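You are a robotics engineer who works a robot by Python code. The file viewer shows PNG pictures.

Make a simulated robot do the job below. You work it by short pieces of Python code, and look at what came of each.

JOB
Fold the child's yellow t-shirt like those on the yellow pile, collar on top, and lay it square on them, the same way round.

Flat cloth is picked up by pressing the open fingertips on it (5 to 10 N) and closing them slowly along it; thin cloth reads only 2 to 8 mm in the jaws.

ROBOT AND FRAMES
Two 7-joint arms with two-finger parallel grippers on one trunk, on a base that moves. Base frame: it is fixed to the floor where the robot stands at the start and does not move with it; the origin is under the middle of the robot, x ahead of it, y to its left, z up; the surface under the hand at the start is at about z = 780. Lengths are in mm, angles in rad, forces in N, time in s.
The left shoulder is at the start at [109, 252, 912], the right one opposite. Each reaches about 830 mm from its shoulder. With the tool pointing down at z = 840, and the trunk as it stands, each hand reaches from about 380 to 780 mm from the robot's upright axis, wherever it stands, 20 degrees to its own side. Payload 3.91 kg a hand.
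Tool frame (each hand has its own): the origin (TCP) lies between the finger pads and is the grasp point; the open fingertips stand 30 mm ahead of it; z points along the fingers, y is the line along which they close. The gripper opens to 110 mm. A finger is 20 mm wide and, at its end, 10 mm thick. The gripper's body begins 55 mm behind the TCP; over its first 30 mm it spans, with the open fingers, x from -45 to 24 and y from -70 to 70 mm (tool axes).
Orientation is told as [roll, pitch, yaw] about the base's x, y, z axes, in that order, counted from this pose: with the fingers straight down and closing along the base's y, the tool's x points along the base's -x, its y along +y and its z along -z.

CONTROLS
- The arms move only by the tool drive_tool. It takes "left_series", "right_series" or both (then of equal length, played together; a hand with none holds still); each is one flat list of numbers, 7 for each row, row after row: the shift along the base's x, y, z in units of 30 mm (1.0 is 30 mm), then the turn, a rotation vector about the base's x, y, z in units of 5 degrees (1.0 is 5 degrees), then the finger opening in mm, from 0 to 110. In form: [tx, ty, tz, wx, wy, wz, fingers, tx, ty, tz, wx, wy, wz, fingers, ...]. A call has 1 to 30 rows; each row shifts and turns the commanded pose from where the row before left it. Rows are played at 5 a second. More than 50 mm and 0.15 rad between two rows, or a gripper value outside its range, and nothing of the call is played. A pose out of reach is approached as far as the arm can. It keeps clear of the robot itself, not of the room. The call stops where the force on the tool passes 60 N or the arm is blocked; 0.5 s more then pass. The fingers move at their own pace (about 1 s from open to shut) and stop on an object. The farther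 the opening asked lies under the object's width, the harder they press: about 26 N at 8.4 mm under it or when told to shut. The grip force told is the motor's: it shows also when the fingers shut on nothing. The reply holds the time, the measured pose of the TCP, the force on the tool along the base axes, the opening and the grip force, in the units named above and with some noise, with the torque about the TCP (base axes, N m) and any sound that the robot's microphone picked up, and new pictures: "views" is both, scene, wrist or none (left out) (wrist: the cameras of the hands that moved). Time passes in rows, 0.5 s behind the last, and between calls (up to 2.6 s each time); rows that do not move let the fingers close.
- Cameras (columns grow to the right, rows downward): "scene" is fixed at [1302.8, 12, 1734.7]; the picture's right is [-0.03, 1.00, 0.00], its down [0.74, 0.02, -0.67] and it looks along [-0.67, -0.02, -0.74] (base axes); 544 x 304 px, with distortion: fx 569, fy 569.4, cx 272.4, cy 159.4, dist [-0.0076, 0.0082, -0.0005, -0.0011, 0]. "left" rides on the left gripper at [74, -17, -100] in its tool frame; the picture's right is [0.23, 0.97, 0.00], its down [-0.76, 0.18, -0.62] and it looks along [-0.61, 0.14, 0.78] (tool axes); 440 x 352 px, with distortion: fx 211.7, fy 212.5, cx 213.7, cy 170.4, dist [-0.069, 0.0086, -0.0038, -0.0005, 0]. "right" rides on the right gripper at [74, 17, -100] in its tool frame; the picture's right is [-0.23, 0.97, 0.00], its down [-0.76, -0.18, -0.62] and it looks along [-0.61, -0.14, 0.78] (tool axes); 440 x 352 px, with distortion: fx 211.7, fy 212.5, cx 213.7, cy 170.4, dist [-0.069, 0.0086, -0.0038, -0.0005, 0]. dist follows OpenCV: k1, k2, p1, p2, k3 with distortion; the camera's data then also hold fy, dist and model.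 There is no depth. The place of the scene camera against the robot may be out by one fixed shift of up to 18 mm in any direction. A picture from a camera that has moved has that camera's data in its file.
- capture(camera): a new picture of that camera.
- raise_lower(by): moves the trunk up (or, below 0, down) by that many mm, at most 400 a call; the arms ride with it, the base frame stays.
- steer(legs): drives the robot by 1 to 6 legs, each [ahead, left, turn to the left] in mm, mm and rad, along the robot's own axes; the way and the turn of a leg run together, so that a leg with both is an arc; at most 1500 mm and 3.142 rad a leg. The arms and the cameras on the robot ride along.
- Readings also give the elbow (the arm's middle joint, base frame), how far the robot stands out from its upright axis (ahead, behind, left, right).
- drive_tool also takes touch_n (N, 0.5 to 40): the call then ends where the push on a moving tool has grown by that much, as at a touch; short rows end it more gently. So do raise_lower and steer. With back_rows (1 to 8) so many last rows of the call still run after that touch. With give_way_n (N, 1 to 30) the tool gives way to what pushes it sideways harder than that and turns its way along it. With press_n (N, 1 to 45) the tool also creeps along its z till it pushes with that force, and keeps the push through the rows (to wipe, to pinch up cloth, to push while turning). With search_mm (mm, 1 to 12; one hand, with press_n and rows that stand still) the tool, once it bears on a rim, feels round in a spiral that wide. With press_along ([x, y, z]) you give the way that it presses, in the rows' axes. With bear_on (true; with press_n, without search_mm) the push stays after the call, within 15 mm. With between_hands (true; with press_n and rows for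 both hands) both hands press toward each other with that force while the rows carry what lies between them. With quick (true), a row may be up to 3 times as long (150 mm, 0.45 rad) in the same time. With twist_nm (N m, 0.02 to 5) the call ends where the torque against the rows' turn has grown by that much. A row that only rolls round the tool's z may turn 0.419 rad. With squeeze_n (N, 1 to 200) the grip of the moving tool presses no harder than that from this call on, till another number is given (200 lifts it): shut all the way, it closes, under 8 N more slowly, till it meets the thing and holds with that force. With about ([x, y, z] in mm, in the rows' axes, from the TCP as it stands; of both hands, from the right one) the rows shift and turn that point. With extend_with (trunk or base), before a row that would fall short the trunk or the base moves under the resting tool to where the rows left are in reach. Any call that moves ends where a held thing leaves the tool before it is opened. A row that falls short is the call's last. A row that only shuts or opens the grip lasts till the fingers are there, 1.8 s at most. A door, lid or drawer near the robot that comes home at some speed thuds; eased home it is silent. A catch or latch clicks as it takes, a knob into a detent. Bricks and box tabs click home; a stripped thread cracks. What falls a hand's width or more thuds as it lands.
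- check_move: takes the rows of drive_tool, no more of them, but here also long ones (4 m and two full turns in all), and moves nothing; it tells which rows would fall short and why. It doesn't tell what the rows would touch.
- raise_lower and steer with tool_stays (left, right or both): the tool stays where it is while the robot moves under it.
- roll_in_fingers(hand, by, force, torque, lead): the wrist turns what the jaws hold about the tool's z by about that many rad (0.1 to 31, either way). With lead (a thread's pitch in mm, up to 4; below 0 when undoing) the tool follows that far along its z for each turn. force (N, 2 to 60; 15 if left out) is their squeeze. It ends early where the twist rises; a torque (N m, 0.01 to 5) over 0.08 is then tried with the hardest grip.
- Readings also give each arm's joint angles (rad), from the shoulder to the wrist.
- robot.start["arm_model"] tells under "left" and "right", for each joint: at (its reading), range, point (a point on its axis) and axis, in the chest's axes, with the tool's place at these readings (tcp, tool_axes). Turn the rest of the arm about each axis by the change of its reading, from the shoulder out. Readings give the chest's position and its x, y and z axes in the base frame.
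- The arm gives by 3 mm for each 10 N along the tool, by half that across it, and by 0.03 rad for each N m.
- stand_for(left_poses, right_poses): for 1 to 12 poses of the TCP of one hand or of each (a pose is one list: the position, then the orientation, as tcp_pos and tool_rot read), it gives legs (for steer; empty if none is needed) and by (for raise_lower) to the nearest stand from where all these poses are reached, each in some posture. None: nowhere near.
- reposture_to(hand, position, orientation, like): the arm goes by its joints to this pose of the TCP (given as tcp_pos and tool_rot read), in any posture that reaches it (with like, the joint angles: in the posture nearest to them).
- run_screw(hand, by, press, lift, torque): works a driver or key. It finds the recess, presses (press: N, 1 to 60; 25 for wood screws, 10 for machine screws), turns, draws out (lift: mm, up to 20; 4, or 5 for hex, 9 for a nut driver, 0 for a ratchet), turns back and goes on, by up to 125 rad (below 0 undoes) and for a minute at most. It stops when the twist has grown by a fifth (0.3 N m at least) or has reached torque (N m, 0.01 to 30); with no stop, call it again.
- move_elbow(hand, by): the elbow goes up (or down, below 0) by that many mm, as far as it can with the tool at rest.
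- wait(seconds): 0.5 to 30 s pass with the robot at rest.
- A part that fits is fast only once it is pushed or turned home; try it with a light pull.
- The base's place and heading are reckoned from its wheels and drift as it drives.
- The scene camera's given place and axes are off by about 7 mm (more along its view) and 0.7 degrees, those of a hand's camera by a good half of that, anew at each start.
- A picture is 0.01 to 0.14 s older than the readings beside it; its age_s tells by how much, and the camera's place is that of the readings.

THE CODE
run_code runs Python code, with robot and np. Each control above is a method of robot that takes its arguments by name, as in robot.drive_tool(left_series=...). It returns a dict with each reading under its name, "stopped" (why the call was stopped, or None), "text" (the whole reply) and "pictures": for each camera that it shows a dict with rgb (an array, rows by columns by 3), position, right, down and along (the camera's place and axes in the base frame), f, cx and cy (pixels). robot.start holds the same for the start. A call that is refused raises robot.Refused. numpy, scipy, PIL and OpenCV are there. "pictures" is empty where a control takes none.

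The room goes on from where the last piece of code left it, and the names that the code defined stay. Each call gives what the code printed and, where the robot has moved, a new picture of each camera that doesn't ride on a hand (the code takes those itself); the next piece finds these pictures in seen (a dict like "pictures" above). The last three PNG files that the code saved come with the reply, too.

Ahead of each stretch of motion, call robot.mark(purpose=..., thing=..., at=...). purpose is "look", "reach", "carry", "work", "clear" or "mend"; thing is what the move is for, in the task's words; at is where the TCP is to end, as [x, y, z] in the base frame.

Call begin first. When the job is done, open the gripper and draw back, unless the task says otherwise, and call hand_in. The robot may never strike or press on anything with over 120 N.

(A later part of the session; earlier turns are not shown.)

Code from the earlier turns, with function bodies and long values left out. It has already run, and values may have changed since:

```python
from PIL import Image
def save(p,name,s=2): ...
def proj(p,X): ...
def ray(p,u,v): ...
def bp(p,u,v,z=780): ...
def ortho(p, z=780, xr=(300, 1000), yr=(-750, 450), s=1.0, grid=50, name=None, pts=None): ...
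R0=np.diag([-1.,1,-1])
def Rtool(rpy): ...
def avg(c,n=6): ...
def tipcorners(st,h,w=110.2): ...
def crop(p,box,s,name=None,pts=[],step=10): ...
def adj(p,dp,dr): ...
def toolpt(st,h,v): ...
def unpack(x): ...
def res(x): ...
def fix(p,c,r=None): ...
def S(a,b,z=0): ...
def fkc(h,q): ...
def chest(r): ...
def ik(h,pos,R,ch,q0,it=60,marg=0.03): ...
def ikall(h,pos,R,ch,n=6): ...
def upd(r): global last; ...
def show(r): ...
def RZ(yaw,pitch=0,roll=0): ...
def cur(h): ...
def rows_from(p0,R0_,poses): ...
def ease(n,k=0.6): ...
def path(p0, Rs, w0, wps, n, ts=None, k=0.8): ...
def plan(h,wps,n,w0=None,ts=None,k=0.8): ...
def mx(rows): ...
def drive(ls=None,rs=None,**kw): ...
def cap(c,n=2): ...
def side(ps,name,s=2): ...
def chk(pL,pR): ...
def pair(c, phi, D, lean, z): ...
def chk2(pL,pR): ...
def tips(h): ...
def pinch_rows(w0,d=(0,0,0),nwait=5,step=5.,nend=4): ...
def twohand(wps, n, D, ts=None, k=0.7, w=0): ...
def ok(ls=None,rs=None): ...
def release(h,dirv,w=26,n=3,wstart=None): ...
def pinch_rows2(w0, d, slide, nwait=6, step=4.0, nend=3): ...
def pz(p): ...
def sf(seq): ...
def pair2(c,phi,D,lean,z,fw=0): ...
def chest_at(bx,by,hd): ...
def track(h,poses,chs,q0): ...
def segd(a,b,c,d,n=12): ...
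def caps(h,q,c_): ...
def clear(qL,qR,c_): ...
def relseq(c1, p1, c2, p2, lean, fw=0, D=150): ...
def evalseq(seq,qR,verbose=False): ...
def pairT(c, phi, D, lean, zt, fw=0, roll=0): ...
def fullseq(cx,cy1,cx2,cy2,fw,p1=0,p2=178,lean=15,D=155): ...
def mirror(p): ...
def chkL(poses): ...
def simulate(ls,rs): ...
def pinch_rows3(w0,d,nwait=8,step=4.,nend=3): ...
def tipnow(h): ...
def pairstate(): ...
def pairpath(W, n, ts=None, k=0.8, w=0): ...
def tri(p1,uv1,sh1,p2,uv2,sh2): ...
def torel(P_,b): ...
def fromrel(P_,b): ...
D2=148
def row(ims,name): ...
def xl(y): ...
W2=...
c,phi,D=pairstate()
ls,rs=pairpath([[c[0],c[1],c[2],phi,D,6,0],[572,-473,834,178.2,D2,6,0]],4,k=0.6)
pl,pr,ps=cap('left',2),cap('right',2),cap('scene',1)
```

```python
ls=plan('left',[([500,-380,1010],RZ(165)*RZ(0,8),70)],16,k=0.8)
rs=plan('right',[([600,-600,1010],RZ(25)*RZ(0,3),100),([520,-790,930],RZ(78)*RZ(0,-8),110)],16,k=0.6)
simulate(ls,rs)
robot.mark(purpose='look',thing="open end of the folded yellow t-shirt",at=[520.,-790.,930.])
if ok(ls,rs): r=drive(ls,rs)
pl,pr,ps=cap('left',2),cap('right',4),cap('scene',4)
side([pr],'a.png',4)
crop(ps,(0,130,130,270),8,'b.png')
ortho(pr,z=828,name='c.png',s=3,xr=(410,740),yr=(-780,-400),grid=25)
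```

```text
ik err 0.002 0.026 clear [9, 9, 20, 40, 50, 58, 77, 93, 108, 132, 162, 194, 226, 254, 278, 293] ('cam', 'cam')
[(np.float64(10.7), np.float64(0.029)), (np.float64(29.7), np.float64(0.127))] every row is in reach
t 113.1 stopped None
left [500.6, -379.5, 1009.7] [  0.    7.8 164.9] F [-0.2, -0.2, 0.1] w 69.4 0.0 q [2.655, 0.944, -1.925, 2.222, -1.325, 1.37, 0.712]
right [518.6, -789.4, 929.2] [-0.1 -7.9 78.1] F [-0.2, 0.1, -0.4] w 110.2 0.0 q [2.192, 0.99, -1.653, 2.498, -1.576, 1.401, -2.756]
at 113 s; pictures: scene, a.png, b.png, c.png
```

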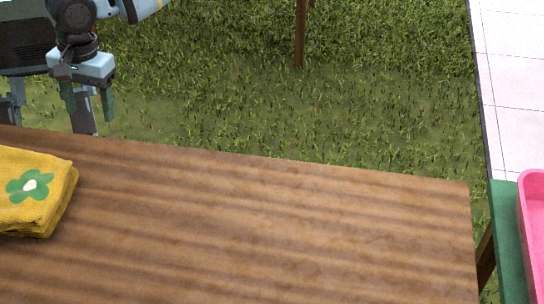

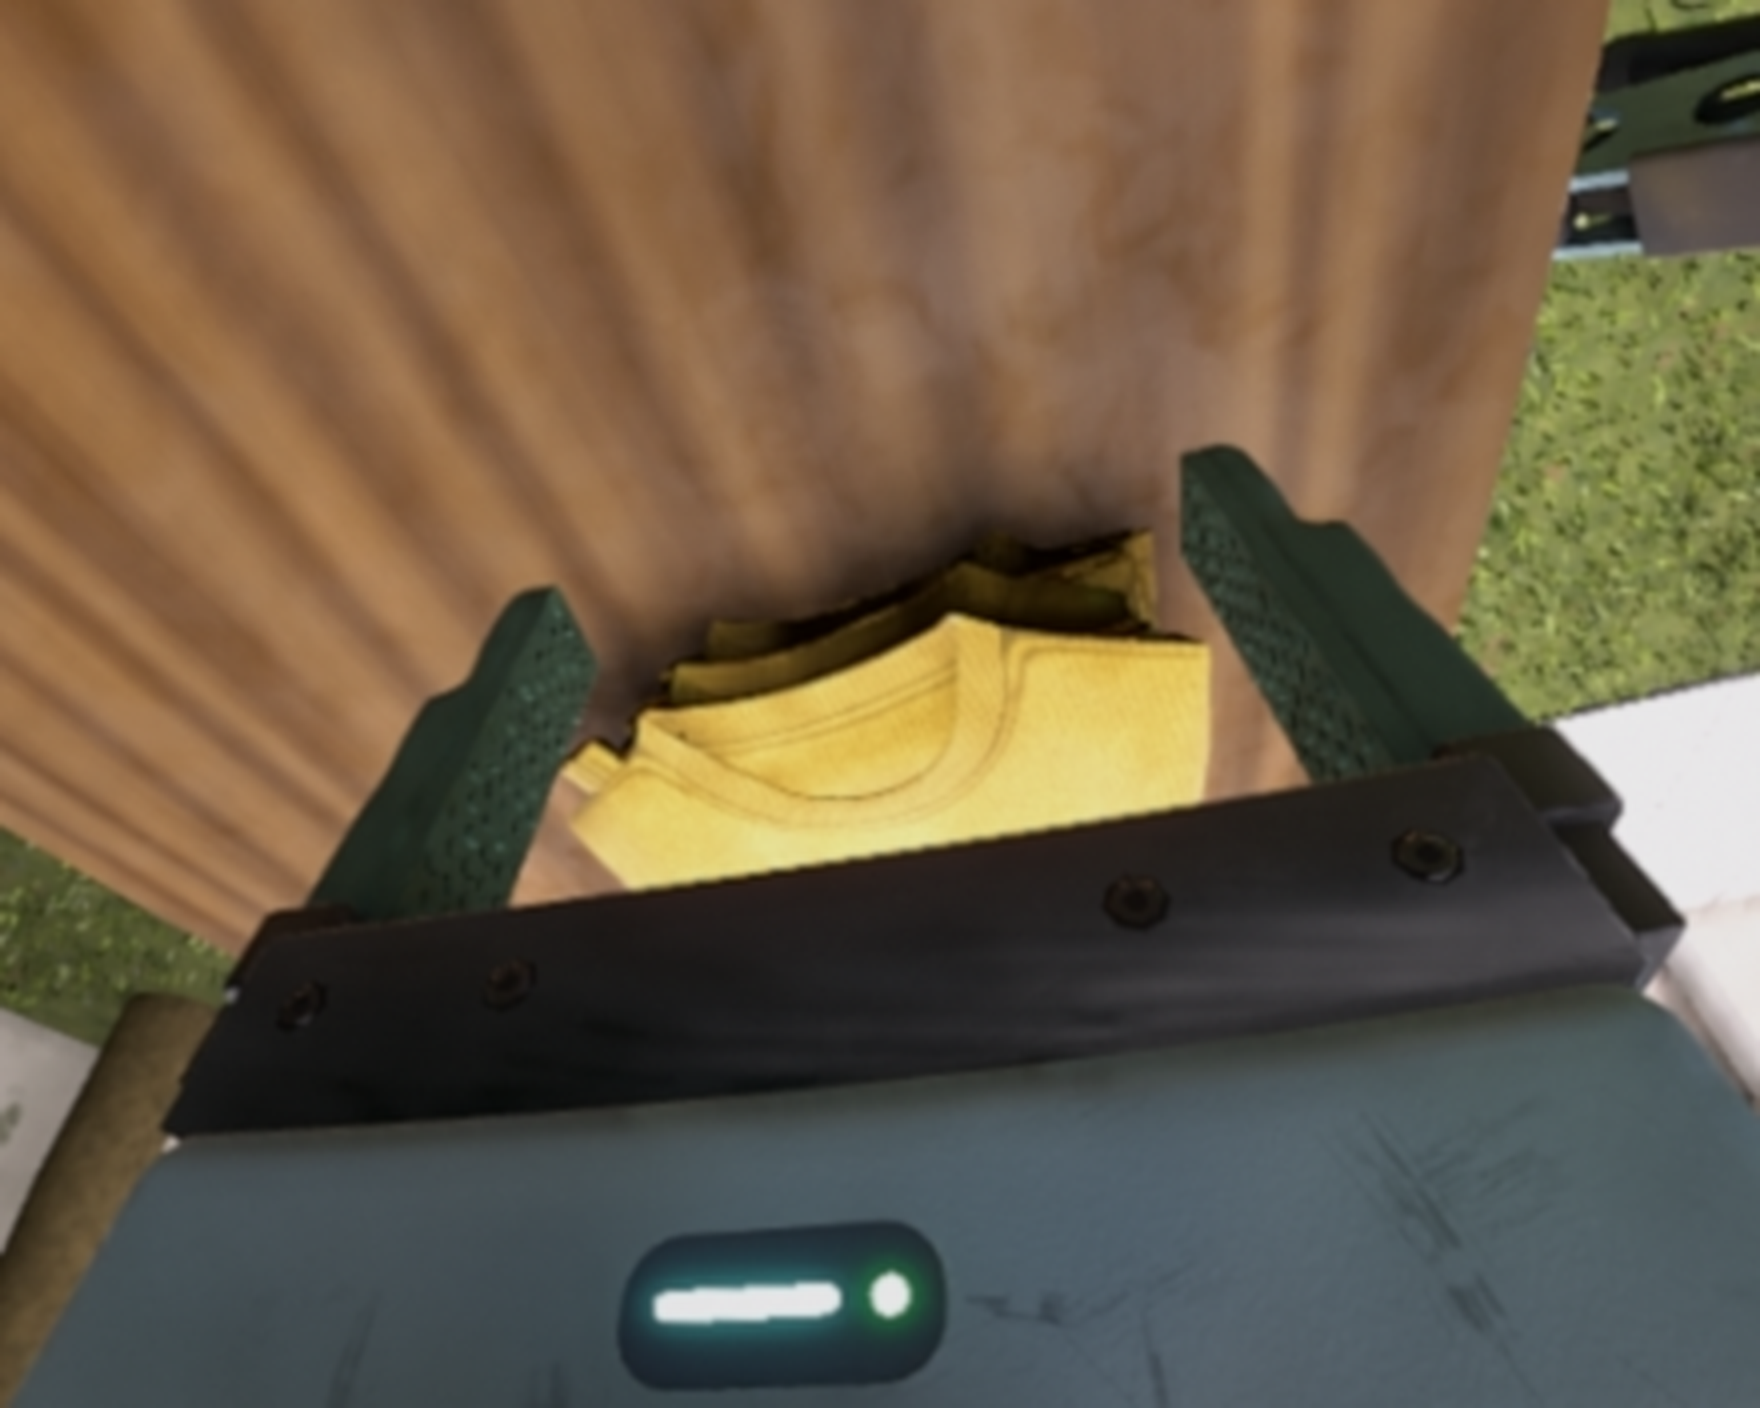

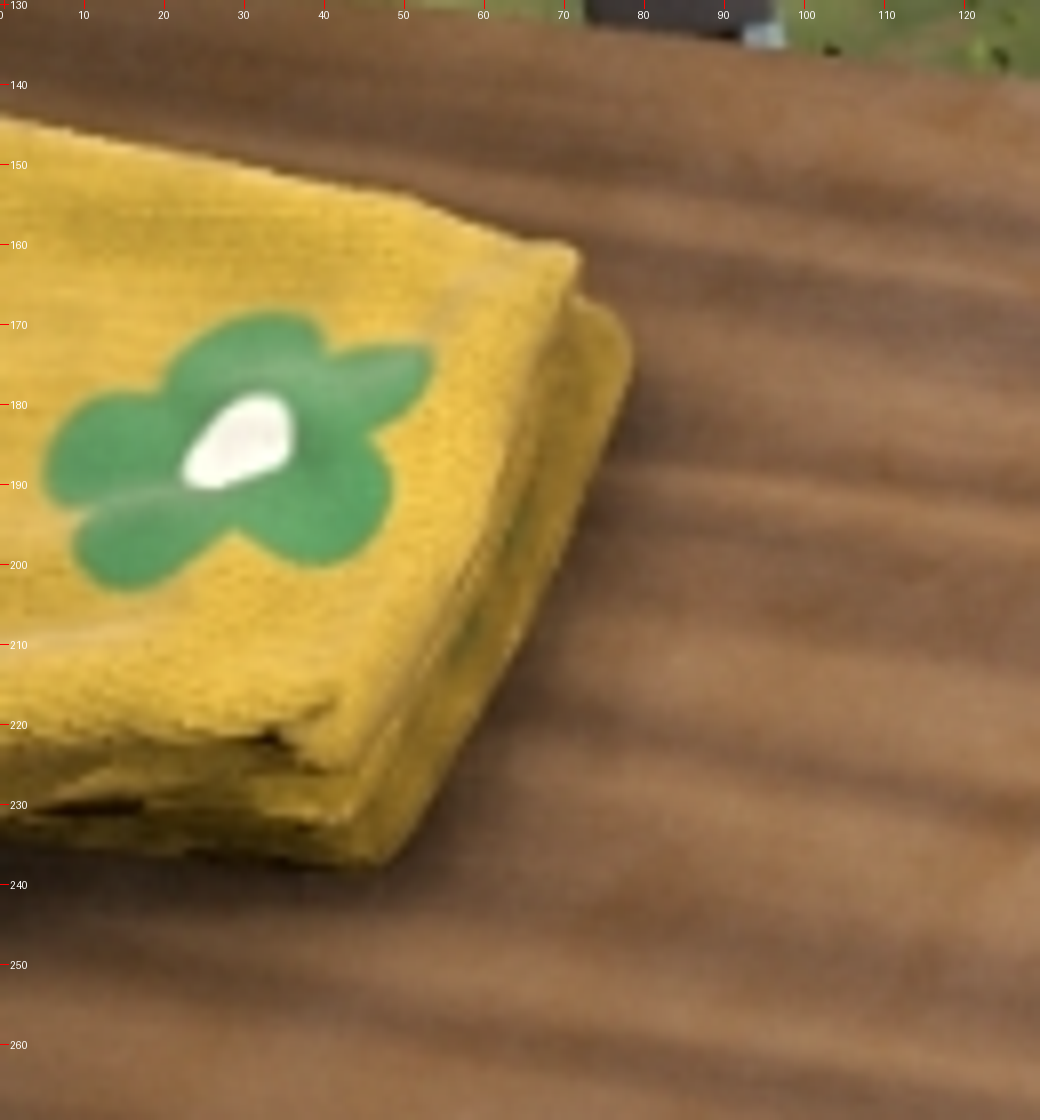

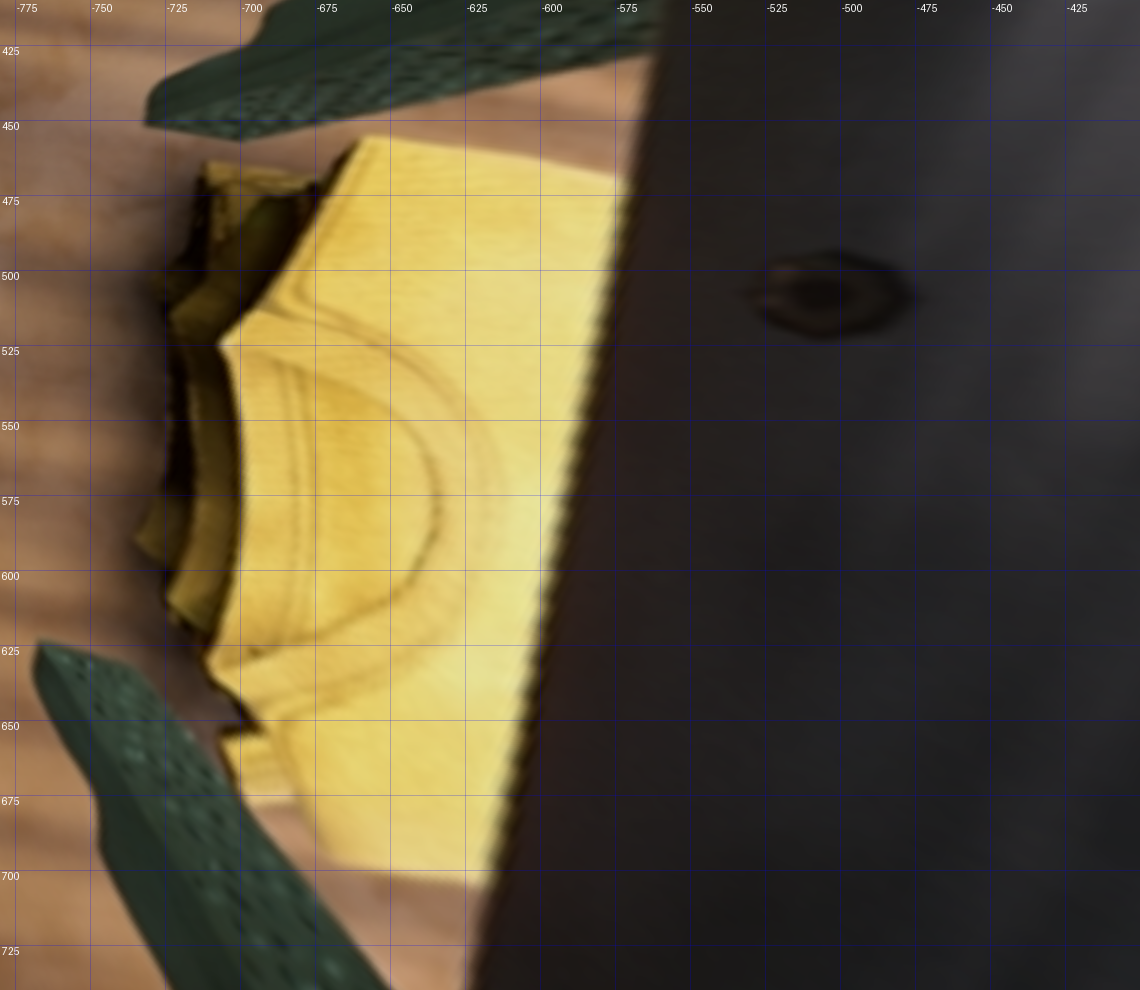

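```python
prEnd=pr
def tcp_for(tip,R): return np.array(tip,float)-30*(R.as_matrix()@R0)[:,2]
Rβ=RZ(0,0,52)
ls=plan('left',[([560,-600,950],RZ(110),50),([577,-666,882],RZ(90),42)],18,k=0.6)
rs=plan('right',[(tcp_for((615,-785,880),RZ(30,0,30)),RZ(30,0,30),40),(tcp_for((650,-750,850),Rβ),Rβ,0)],18,k=0.6)
simulate(ls,rs)
robot.mark(purpose='mend',thing="overhanging shoulder of the folded yellow t-shirt",at=[577.,-666.,855.])
if ok(ls,rs): r=drive(ls,rs)
pl,pr=cap('left',3),cap('right',3)
side([pl],'a.png',3); side([pr],'b.png',3)
ortho(pl,z=828,name='c.png',s=3.5,xr=(420,740),yr=(-770,-540),grid=25,pts=tips('left'))
```

```text
ik err 0.001 0.007 clear [286, 275, 261, 245, 229, 213, 198, 172, 144, 119, 98, 81, 67, 56, 48, 41, 37, 33] ('cam', 'body')
[(np.float64(24.0), np.float64(0.098)), (np.float64(11.3), np.float64(0.117))] every row is in reach
t 117.3 stopped None
left [576.6, -666.3, 881.7] [ 0.   0.2 90.1] F [0.1, 0.3, -0.1] w 42.5 0.0 q [2.248, -0.019, -1.855, 1.614, -1.408, 1.276, -0.223]
right [651.0, -774.4, 868.9] [52.1 -0.2 -0.1] F [0.0, -0.2, -0.1] w 0.0 20.3 q [1.819, 1.19, -1.648, 2.002, -1.082, 0.597, -2.51]
at 117 s; pictures: scene, a.png, b.png, c.png
```

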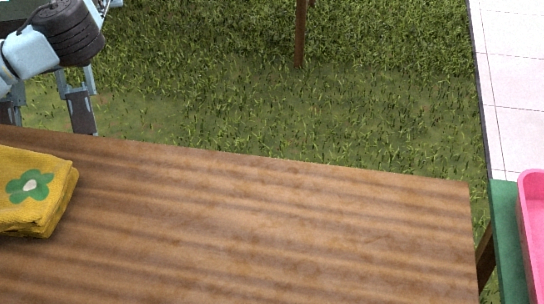

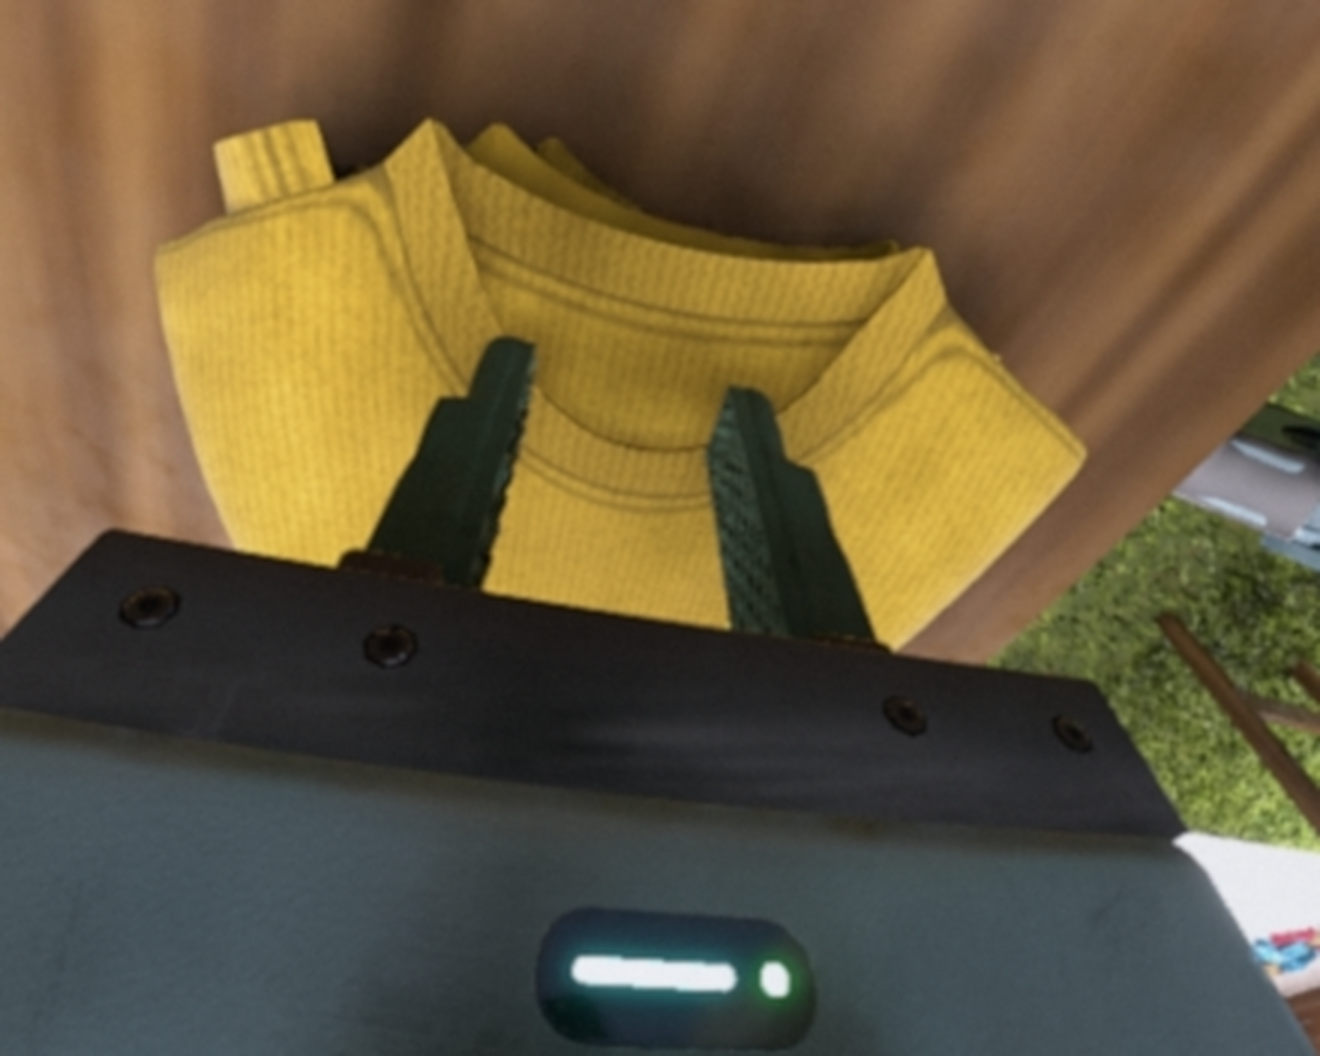

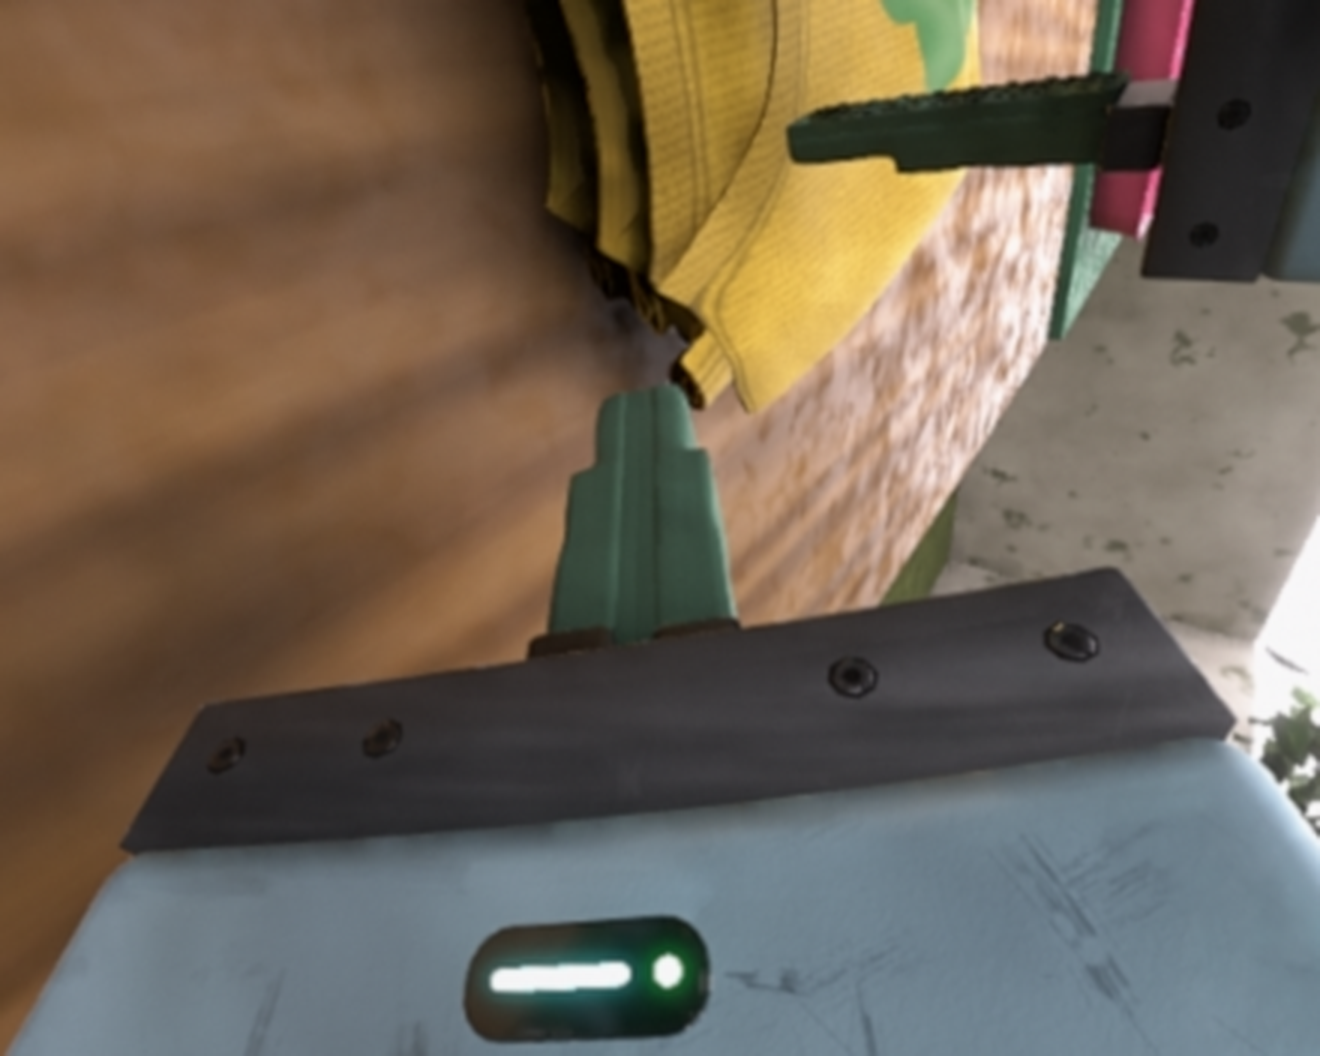

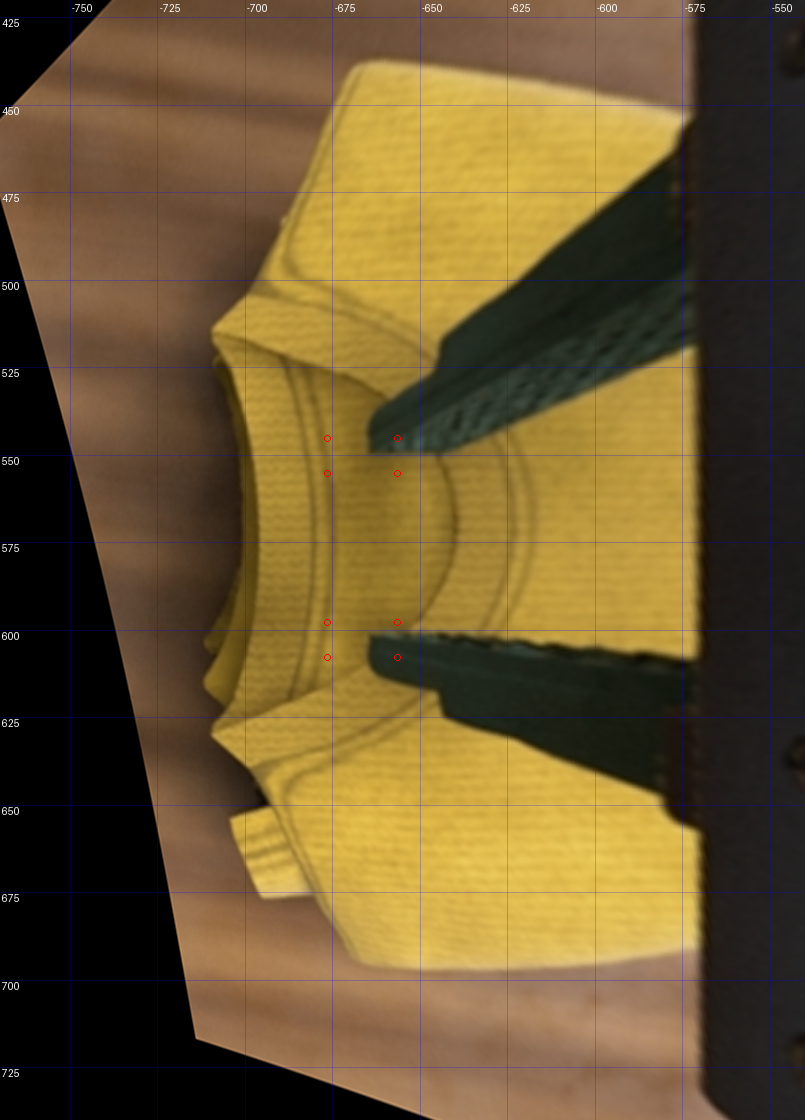

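```python
def triN(obs):
    Am=np.zeros((3,3)); bv=np.zeros(3); rays=[]
    for p,uv in obs:
        d=ray(p,*uv); Pm=np.eye(3)-np.outer(d,d); Am+=Pm; bv+=Pm@p['position']; rays.append((Pm,p['position']))
    X=np.linalg.solve(Am,bv); return X.round(1),[round(float(np.linalg.norm(Pm@(X-o))),1) for Pm,o in rays]
plA,prA=pl,pr
print(pl['position'],pr['position'],prEnd['position'])
F_={'piece in':[(pl,(105.7,40)),(pr,(226,120.7)),(prEnd,(149.2,185.5))],
'piece out':[(pl,(71.7,47.7)),(pr,(235,135)),(prEnd,(140.5,193))],
'far corner':[(pl,(52.3,85)),(pr,(251.7,137.3)),(prEnd,(143,205.5))],
'far tip':[(pl,(144,40)),(pr,(218.3,96)),(prEnd,(160.5,178.2))],
'near tip':[(pl,(310,82.7)),(prEnd,(238.8,153.8))],
'near corner':[(pl,(361.7,151)),(prEnd,(302,161.2))],
'pile far tip':[(pl,(166,41.5)),(pr,(199.5,82.7)),(prEnd,(168.5,166.5))]}
for k,v in F_.items(): print(k,triN(v))
pr=cap('right',6); pl=cap('left',6)
def bright(p,g=0.55):
    q=dict(p); q['rgb']=(255*(p['rgb']/255.)**g).astype(np.uint8); return q
crop(bright(pr),(170,50,290,160),10,'a.png')
crop(bright(pl),(40,20,200,130),9,'b.png')
crop(bright(prEnd),(125,120,320,225),8,'c.png')
```

```text
[ 589.978 -736.419  980.778] [ 574.969 -842.79   943.705] [ 483.202 -872.976 1017.651]
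piece in (array([ 657.4, -704.2,  825.6]), [3.0, 3.5, 1.6])
piece out (array([ 680. , -694.7,  824.8]), [2.1, 2.1, 1.2])
far corner (array([ 700.1, -664.9,  823.2]), [2.3, 2.6, 0.7])
far tip (array([ 632.2, -710.1,  827.5]), [3.2, 2.8, 0.7])
near tip (array([ 520.2, -712.6,  838.4]), [1.5, 1.5])
near corner (array([ 457.1, -677. ,  845.8]), [0.7, 0.7])
pile far tip (array([ 621.6, -709.8,  809.8]), [3.6, 2.6, 1.1])
at 117 s; pictures: a.png, b.png, c.png
```

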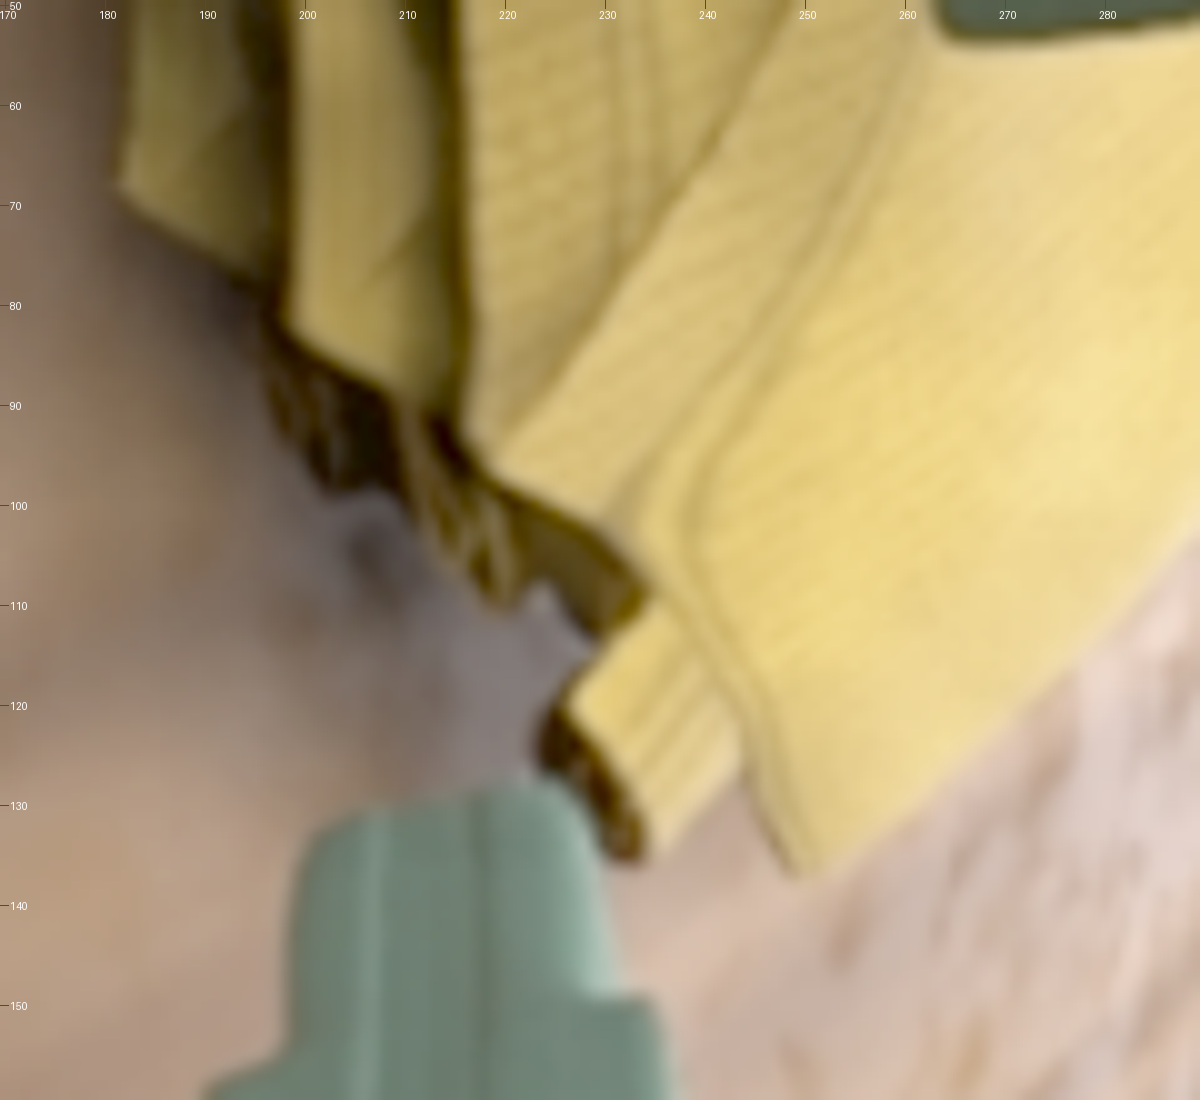

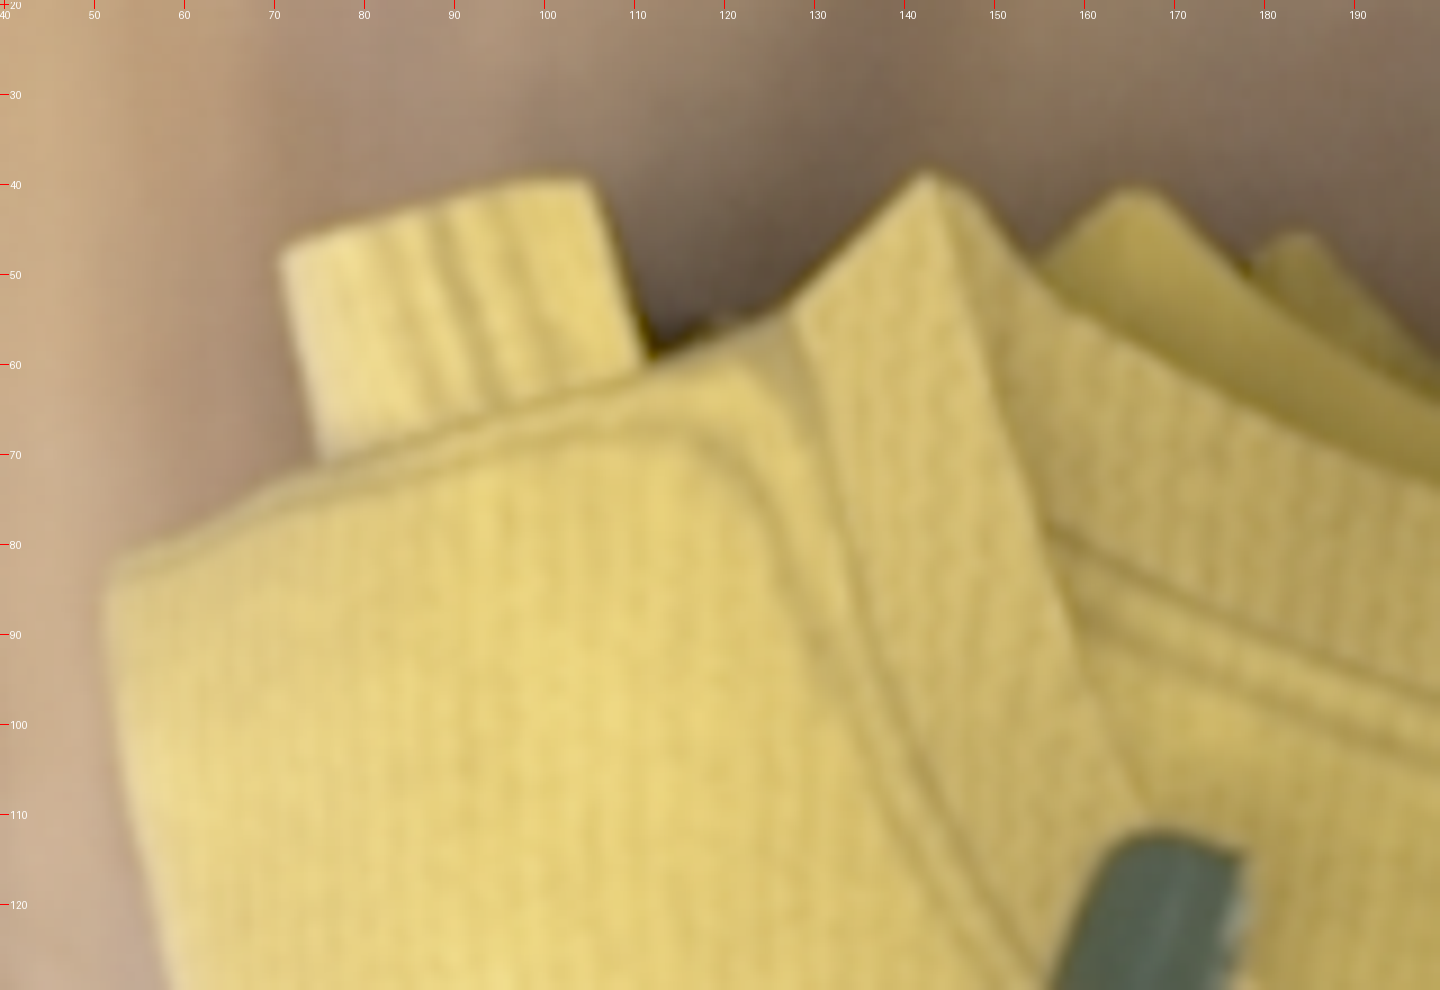

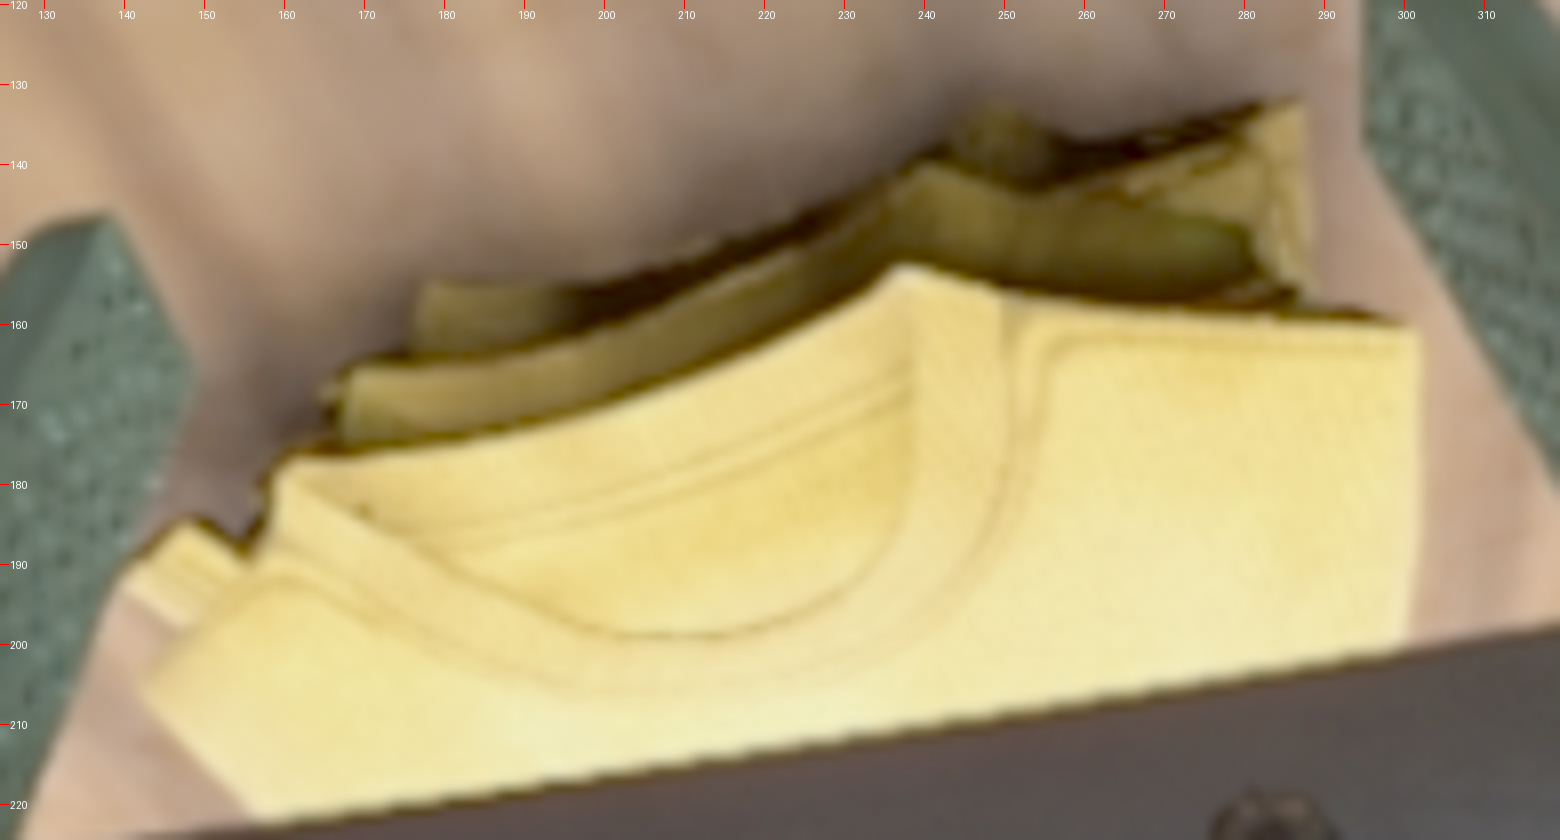

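```python
ls=pinch_rows3(42,(-3,-3,-27),nwait=8,nend=2)
r=drive(ls,None,press_n=6)
print(tipnow('left'))
pl,pr=cap('left',2),cap('right',2)
side([pl],'a.png',3); side([pr],'b.png',3)
```

```text
t 123.5 stopped None
left [573.8, -669.2, 855.4] [-0.3  0.1 90.3] F [0.3, -0.7, 6.3] w 3.7 26.0 q [2.203, -0.037, -1.888, 1.607, -1.457, 1.244, -0.201]
right [650.8, -774.5, 868.9] [52.1 -0.2  0. ] F [-0.1, -0.3, -0.1] w 0.0 20.5 q [1.819, 1.19, -1.648, 2.002, -1.084, 0.597, -2.51]
[ 573.95  -669.259  825.4  ]
at 124 s; pictures: scene, a.png, b.png
```

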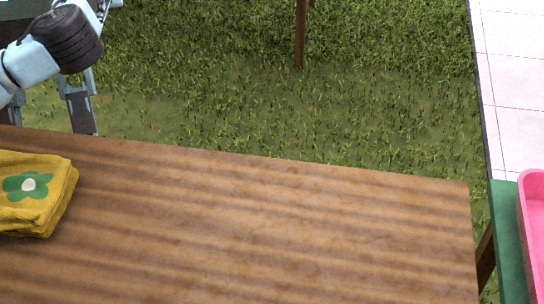

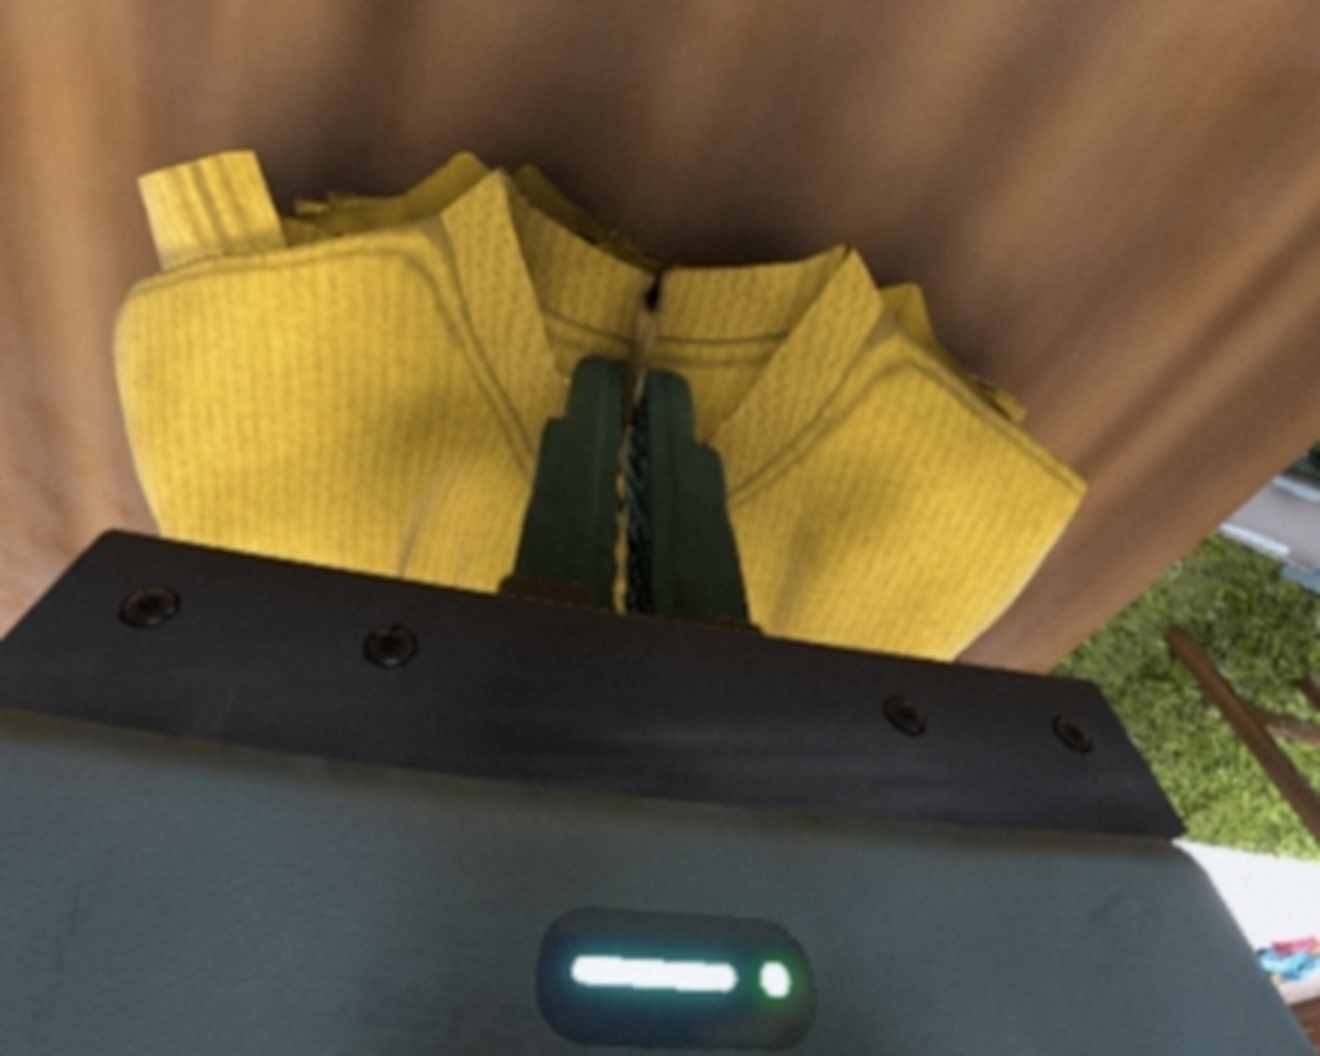

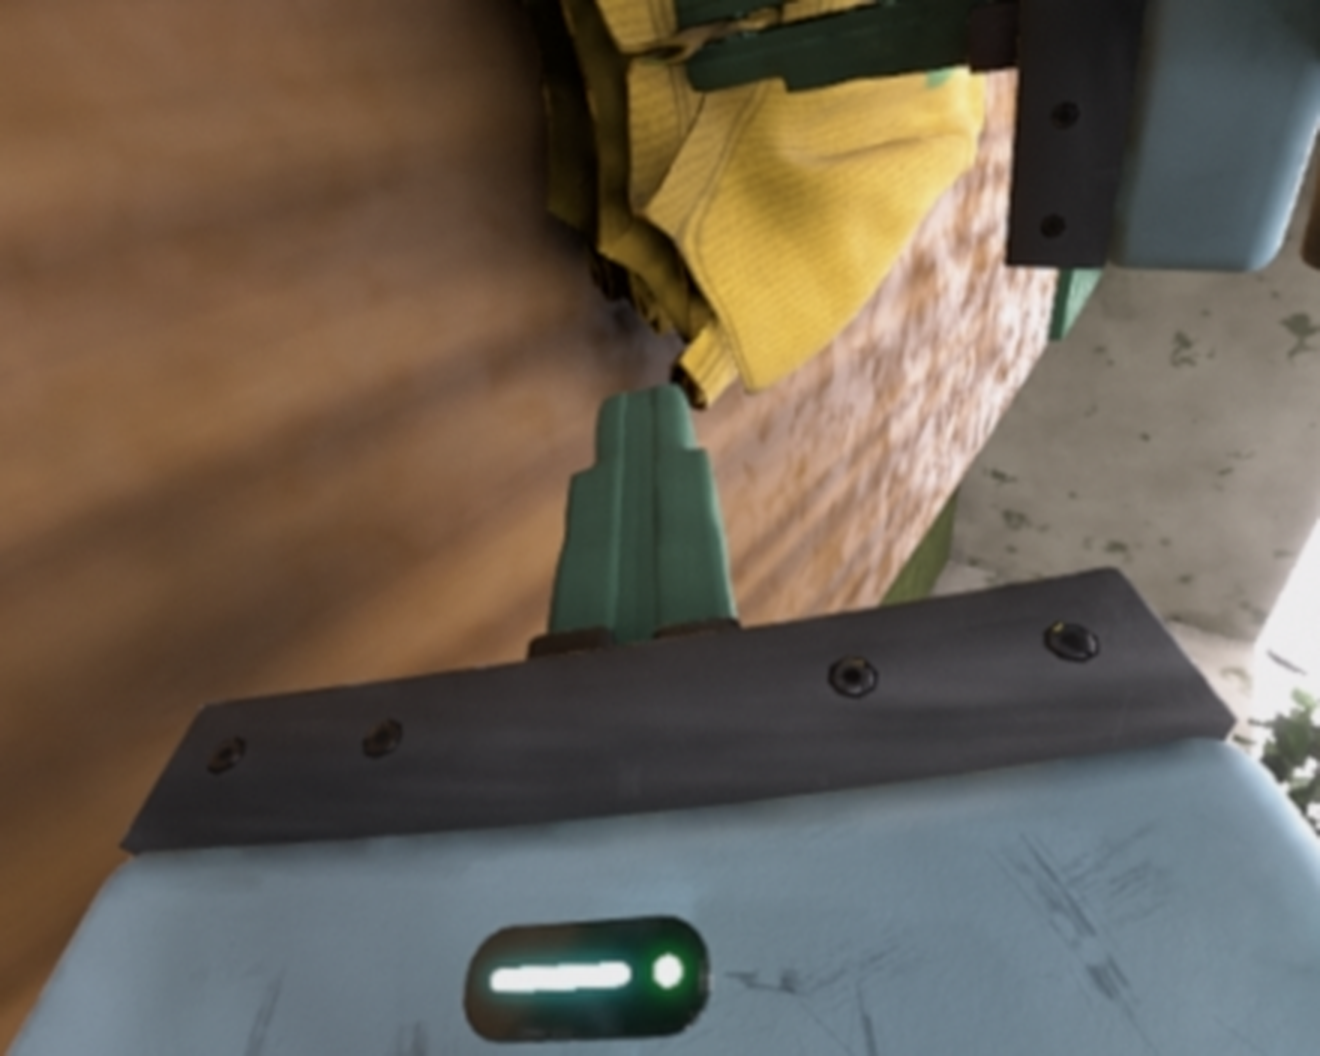

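```python
ls=plan('left',[([574,-665,895],RZ(90),0),([574,-652,937],RZ(90),0)],9,w0=0,k=0.8)
if ok(ls): r=drive(ls)
pl,pr=cap('left',3),cap('right',3)
side([bright(pl,0.7)],'a.png',3); side([bright(pr,0.7)],'b.png',3)
```

```text
[(np.float64(13.4), np.float64(0.002))] every row is in reach
t 129.0 stopped None
left [573.3, -651.2, 934.5] [ 0.3  0.  89.8] F [-0.3, 0.1, -0.2] w 3.7 25.9 q [2.318, 0.044, -1.772, 1.662, -1.342, 1.365, -0.246]
right [651.0, -774.4, 868.8] [52.1 -0.2  0. ] F [0.0, -0.2, -0.2] w 0.0 20.3 q [1.819, 1.19, -1.648, 2.002, -1.084, 0.597, -2.51]
at 129 s; pictures: scene, a.png, b.png
```

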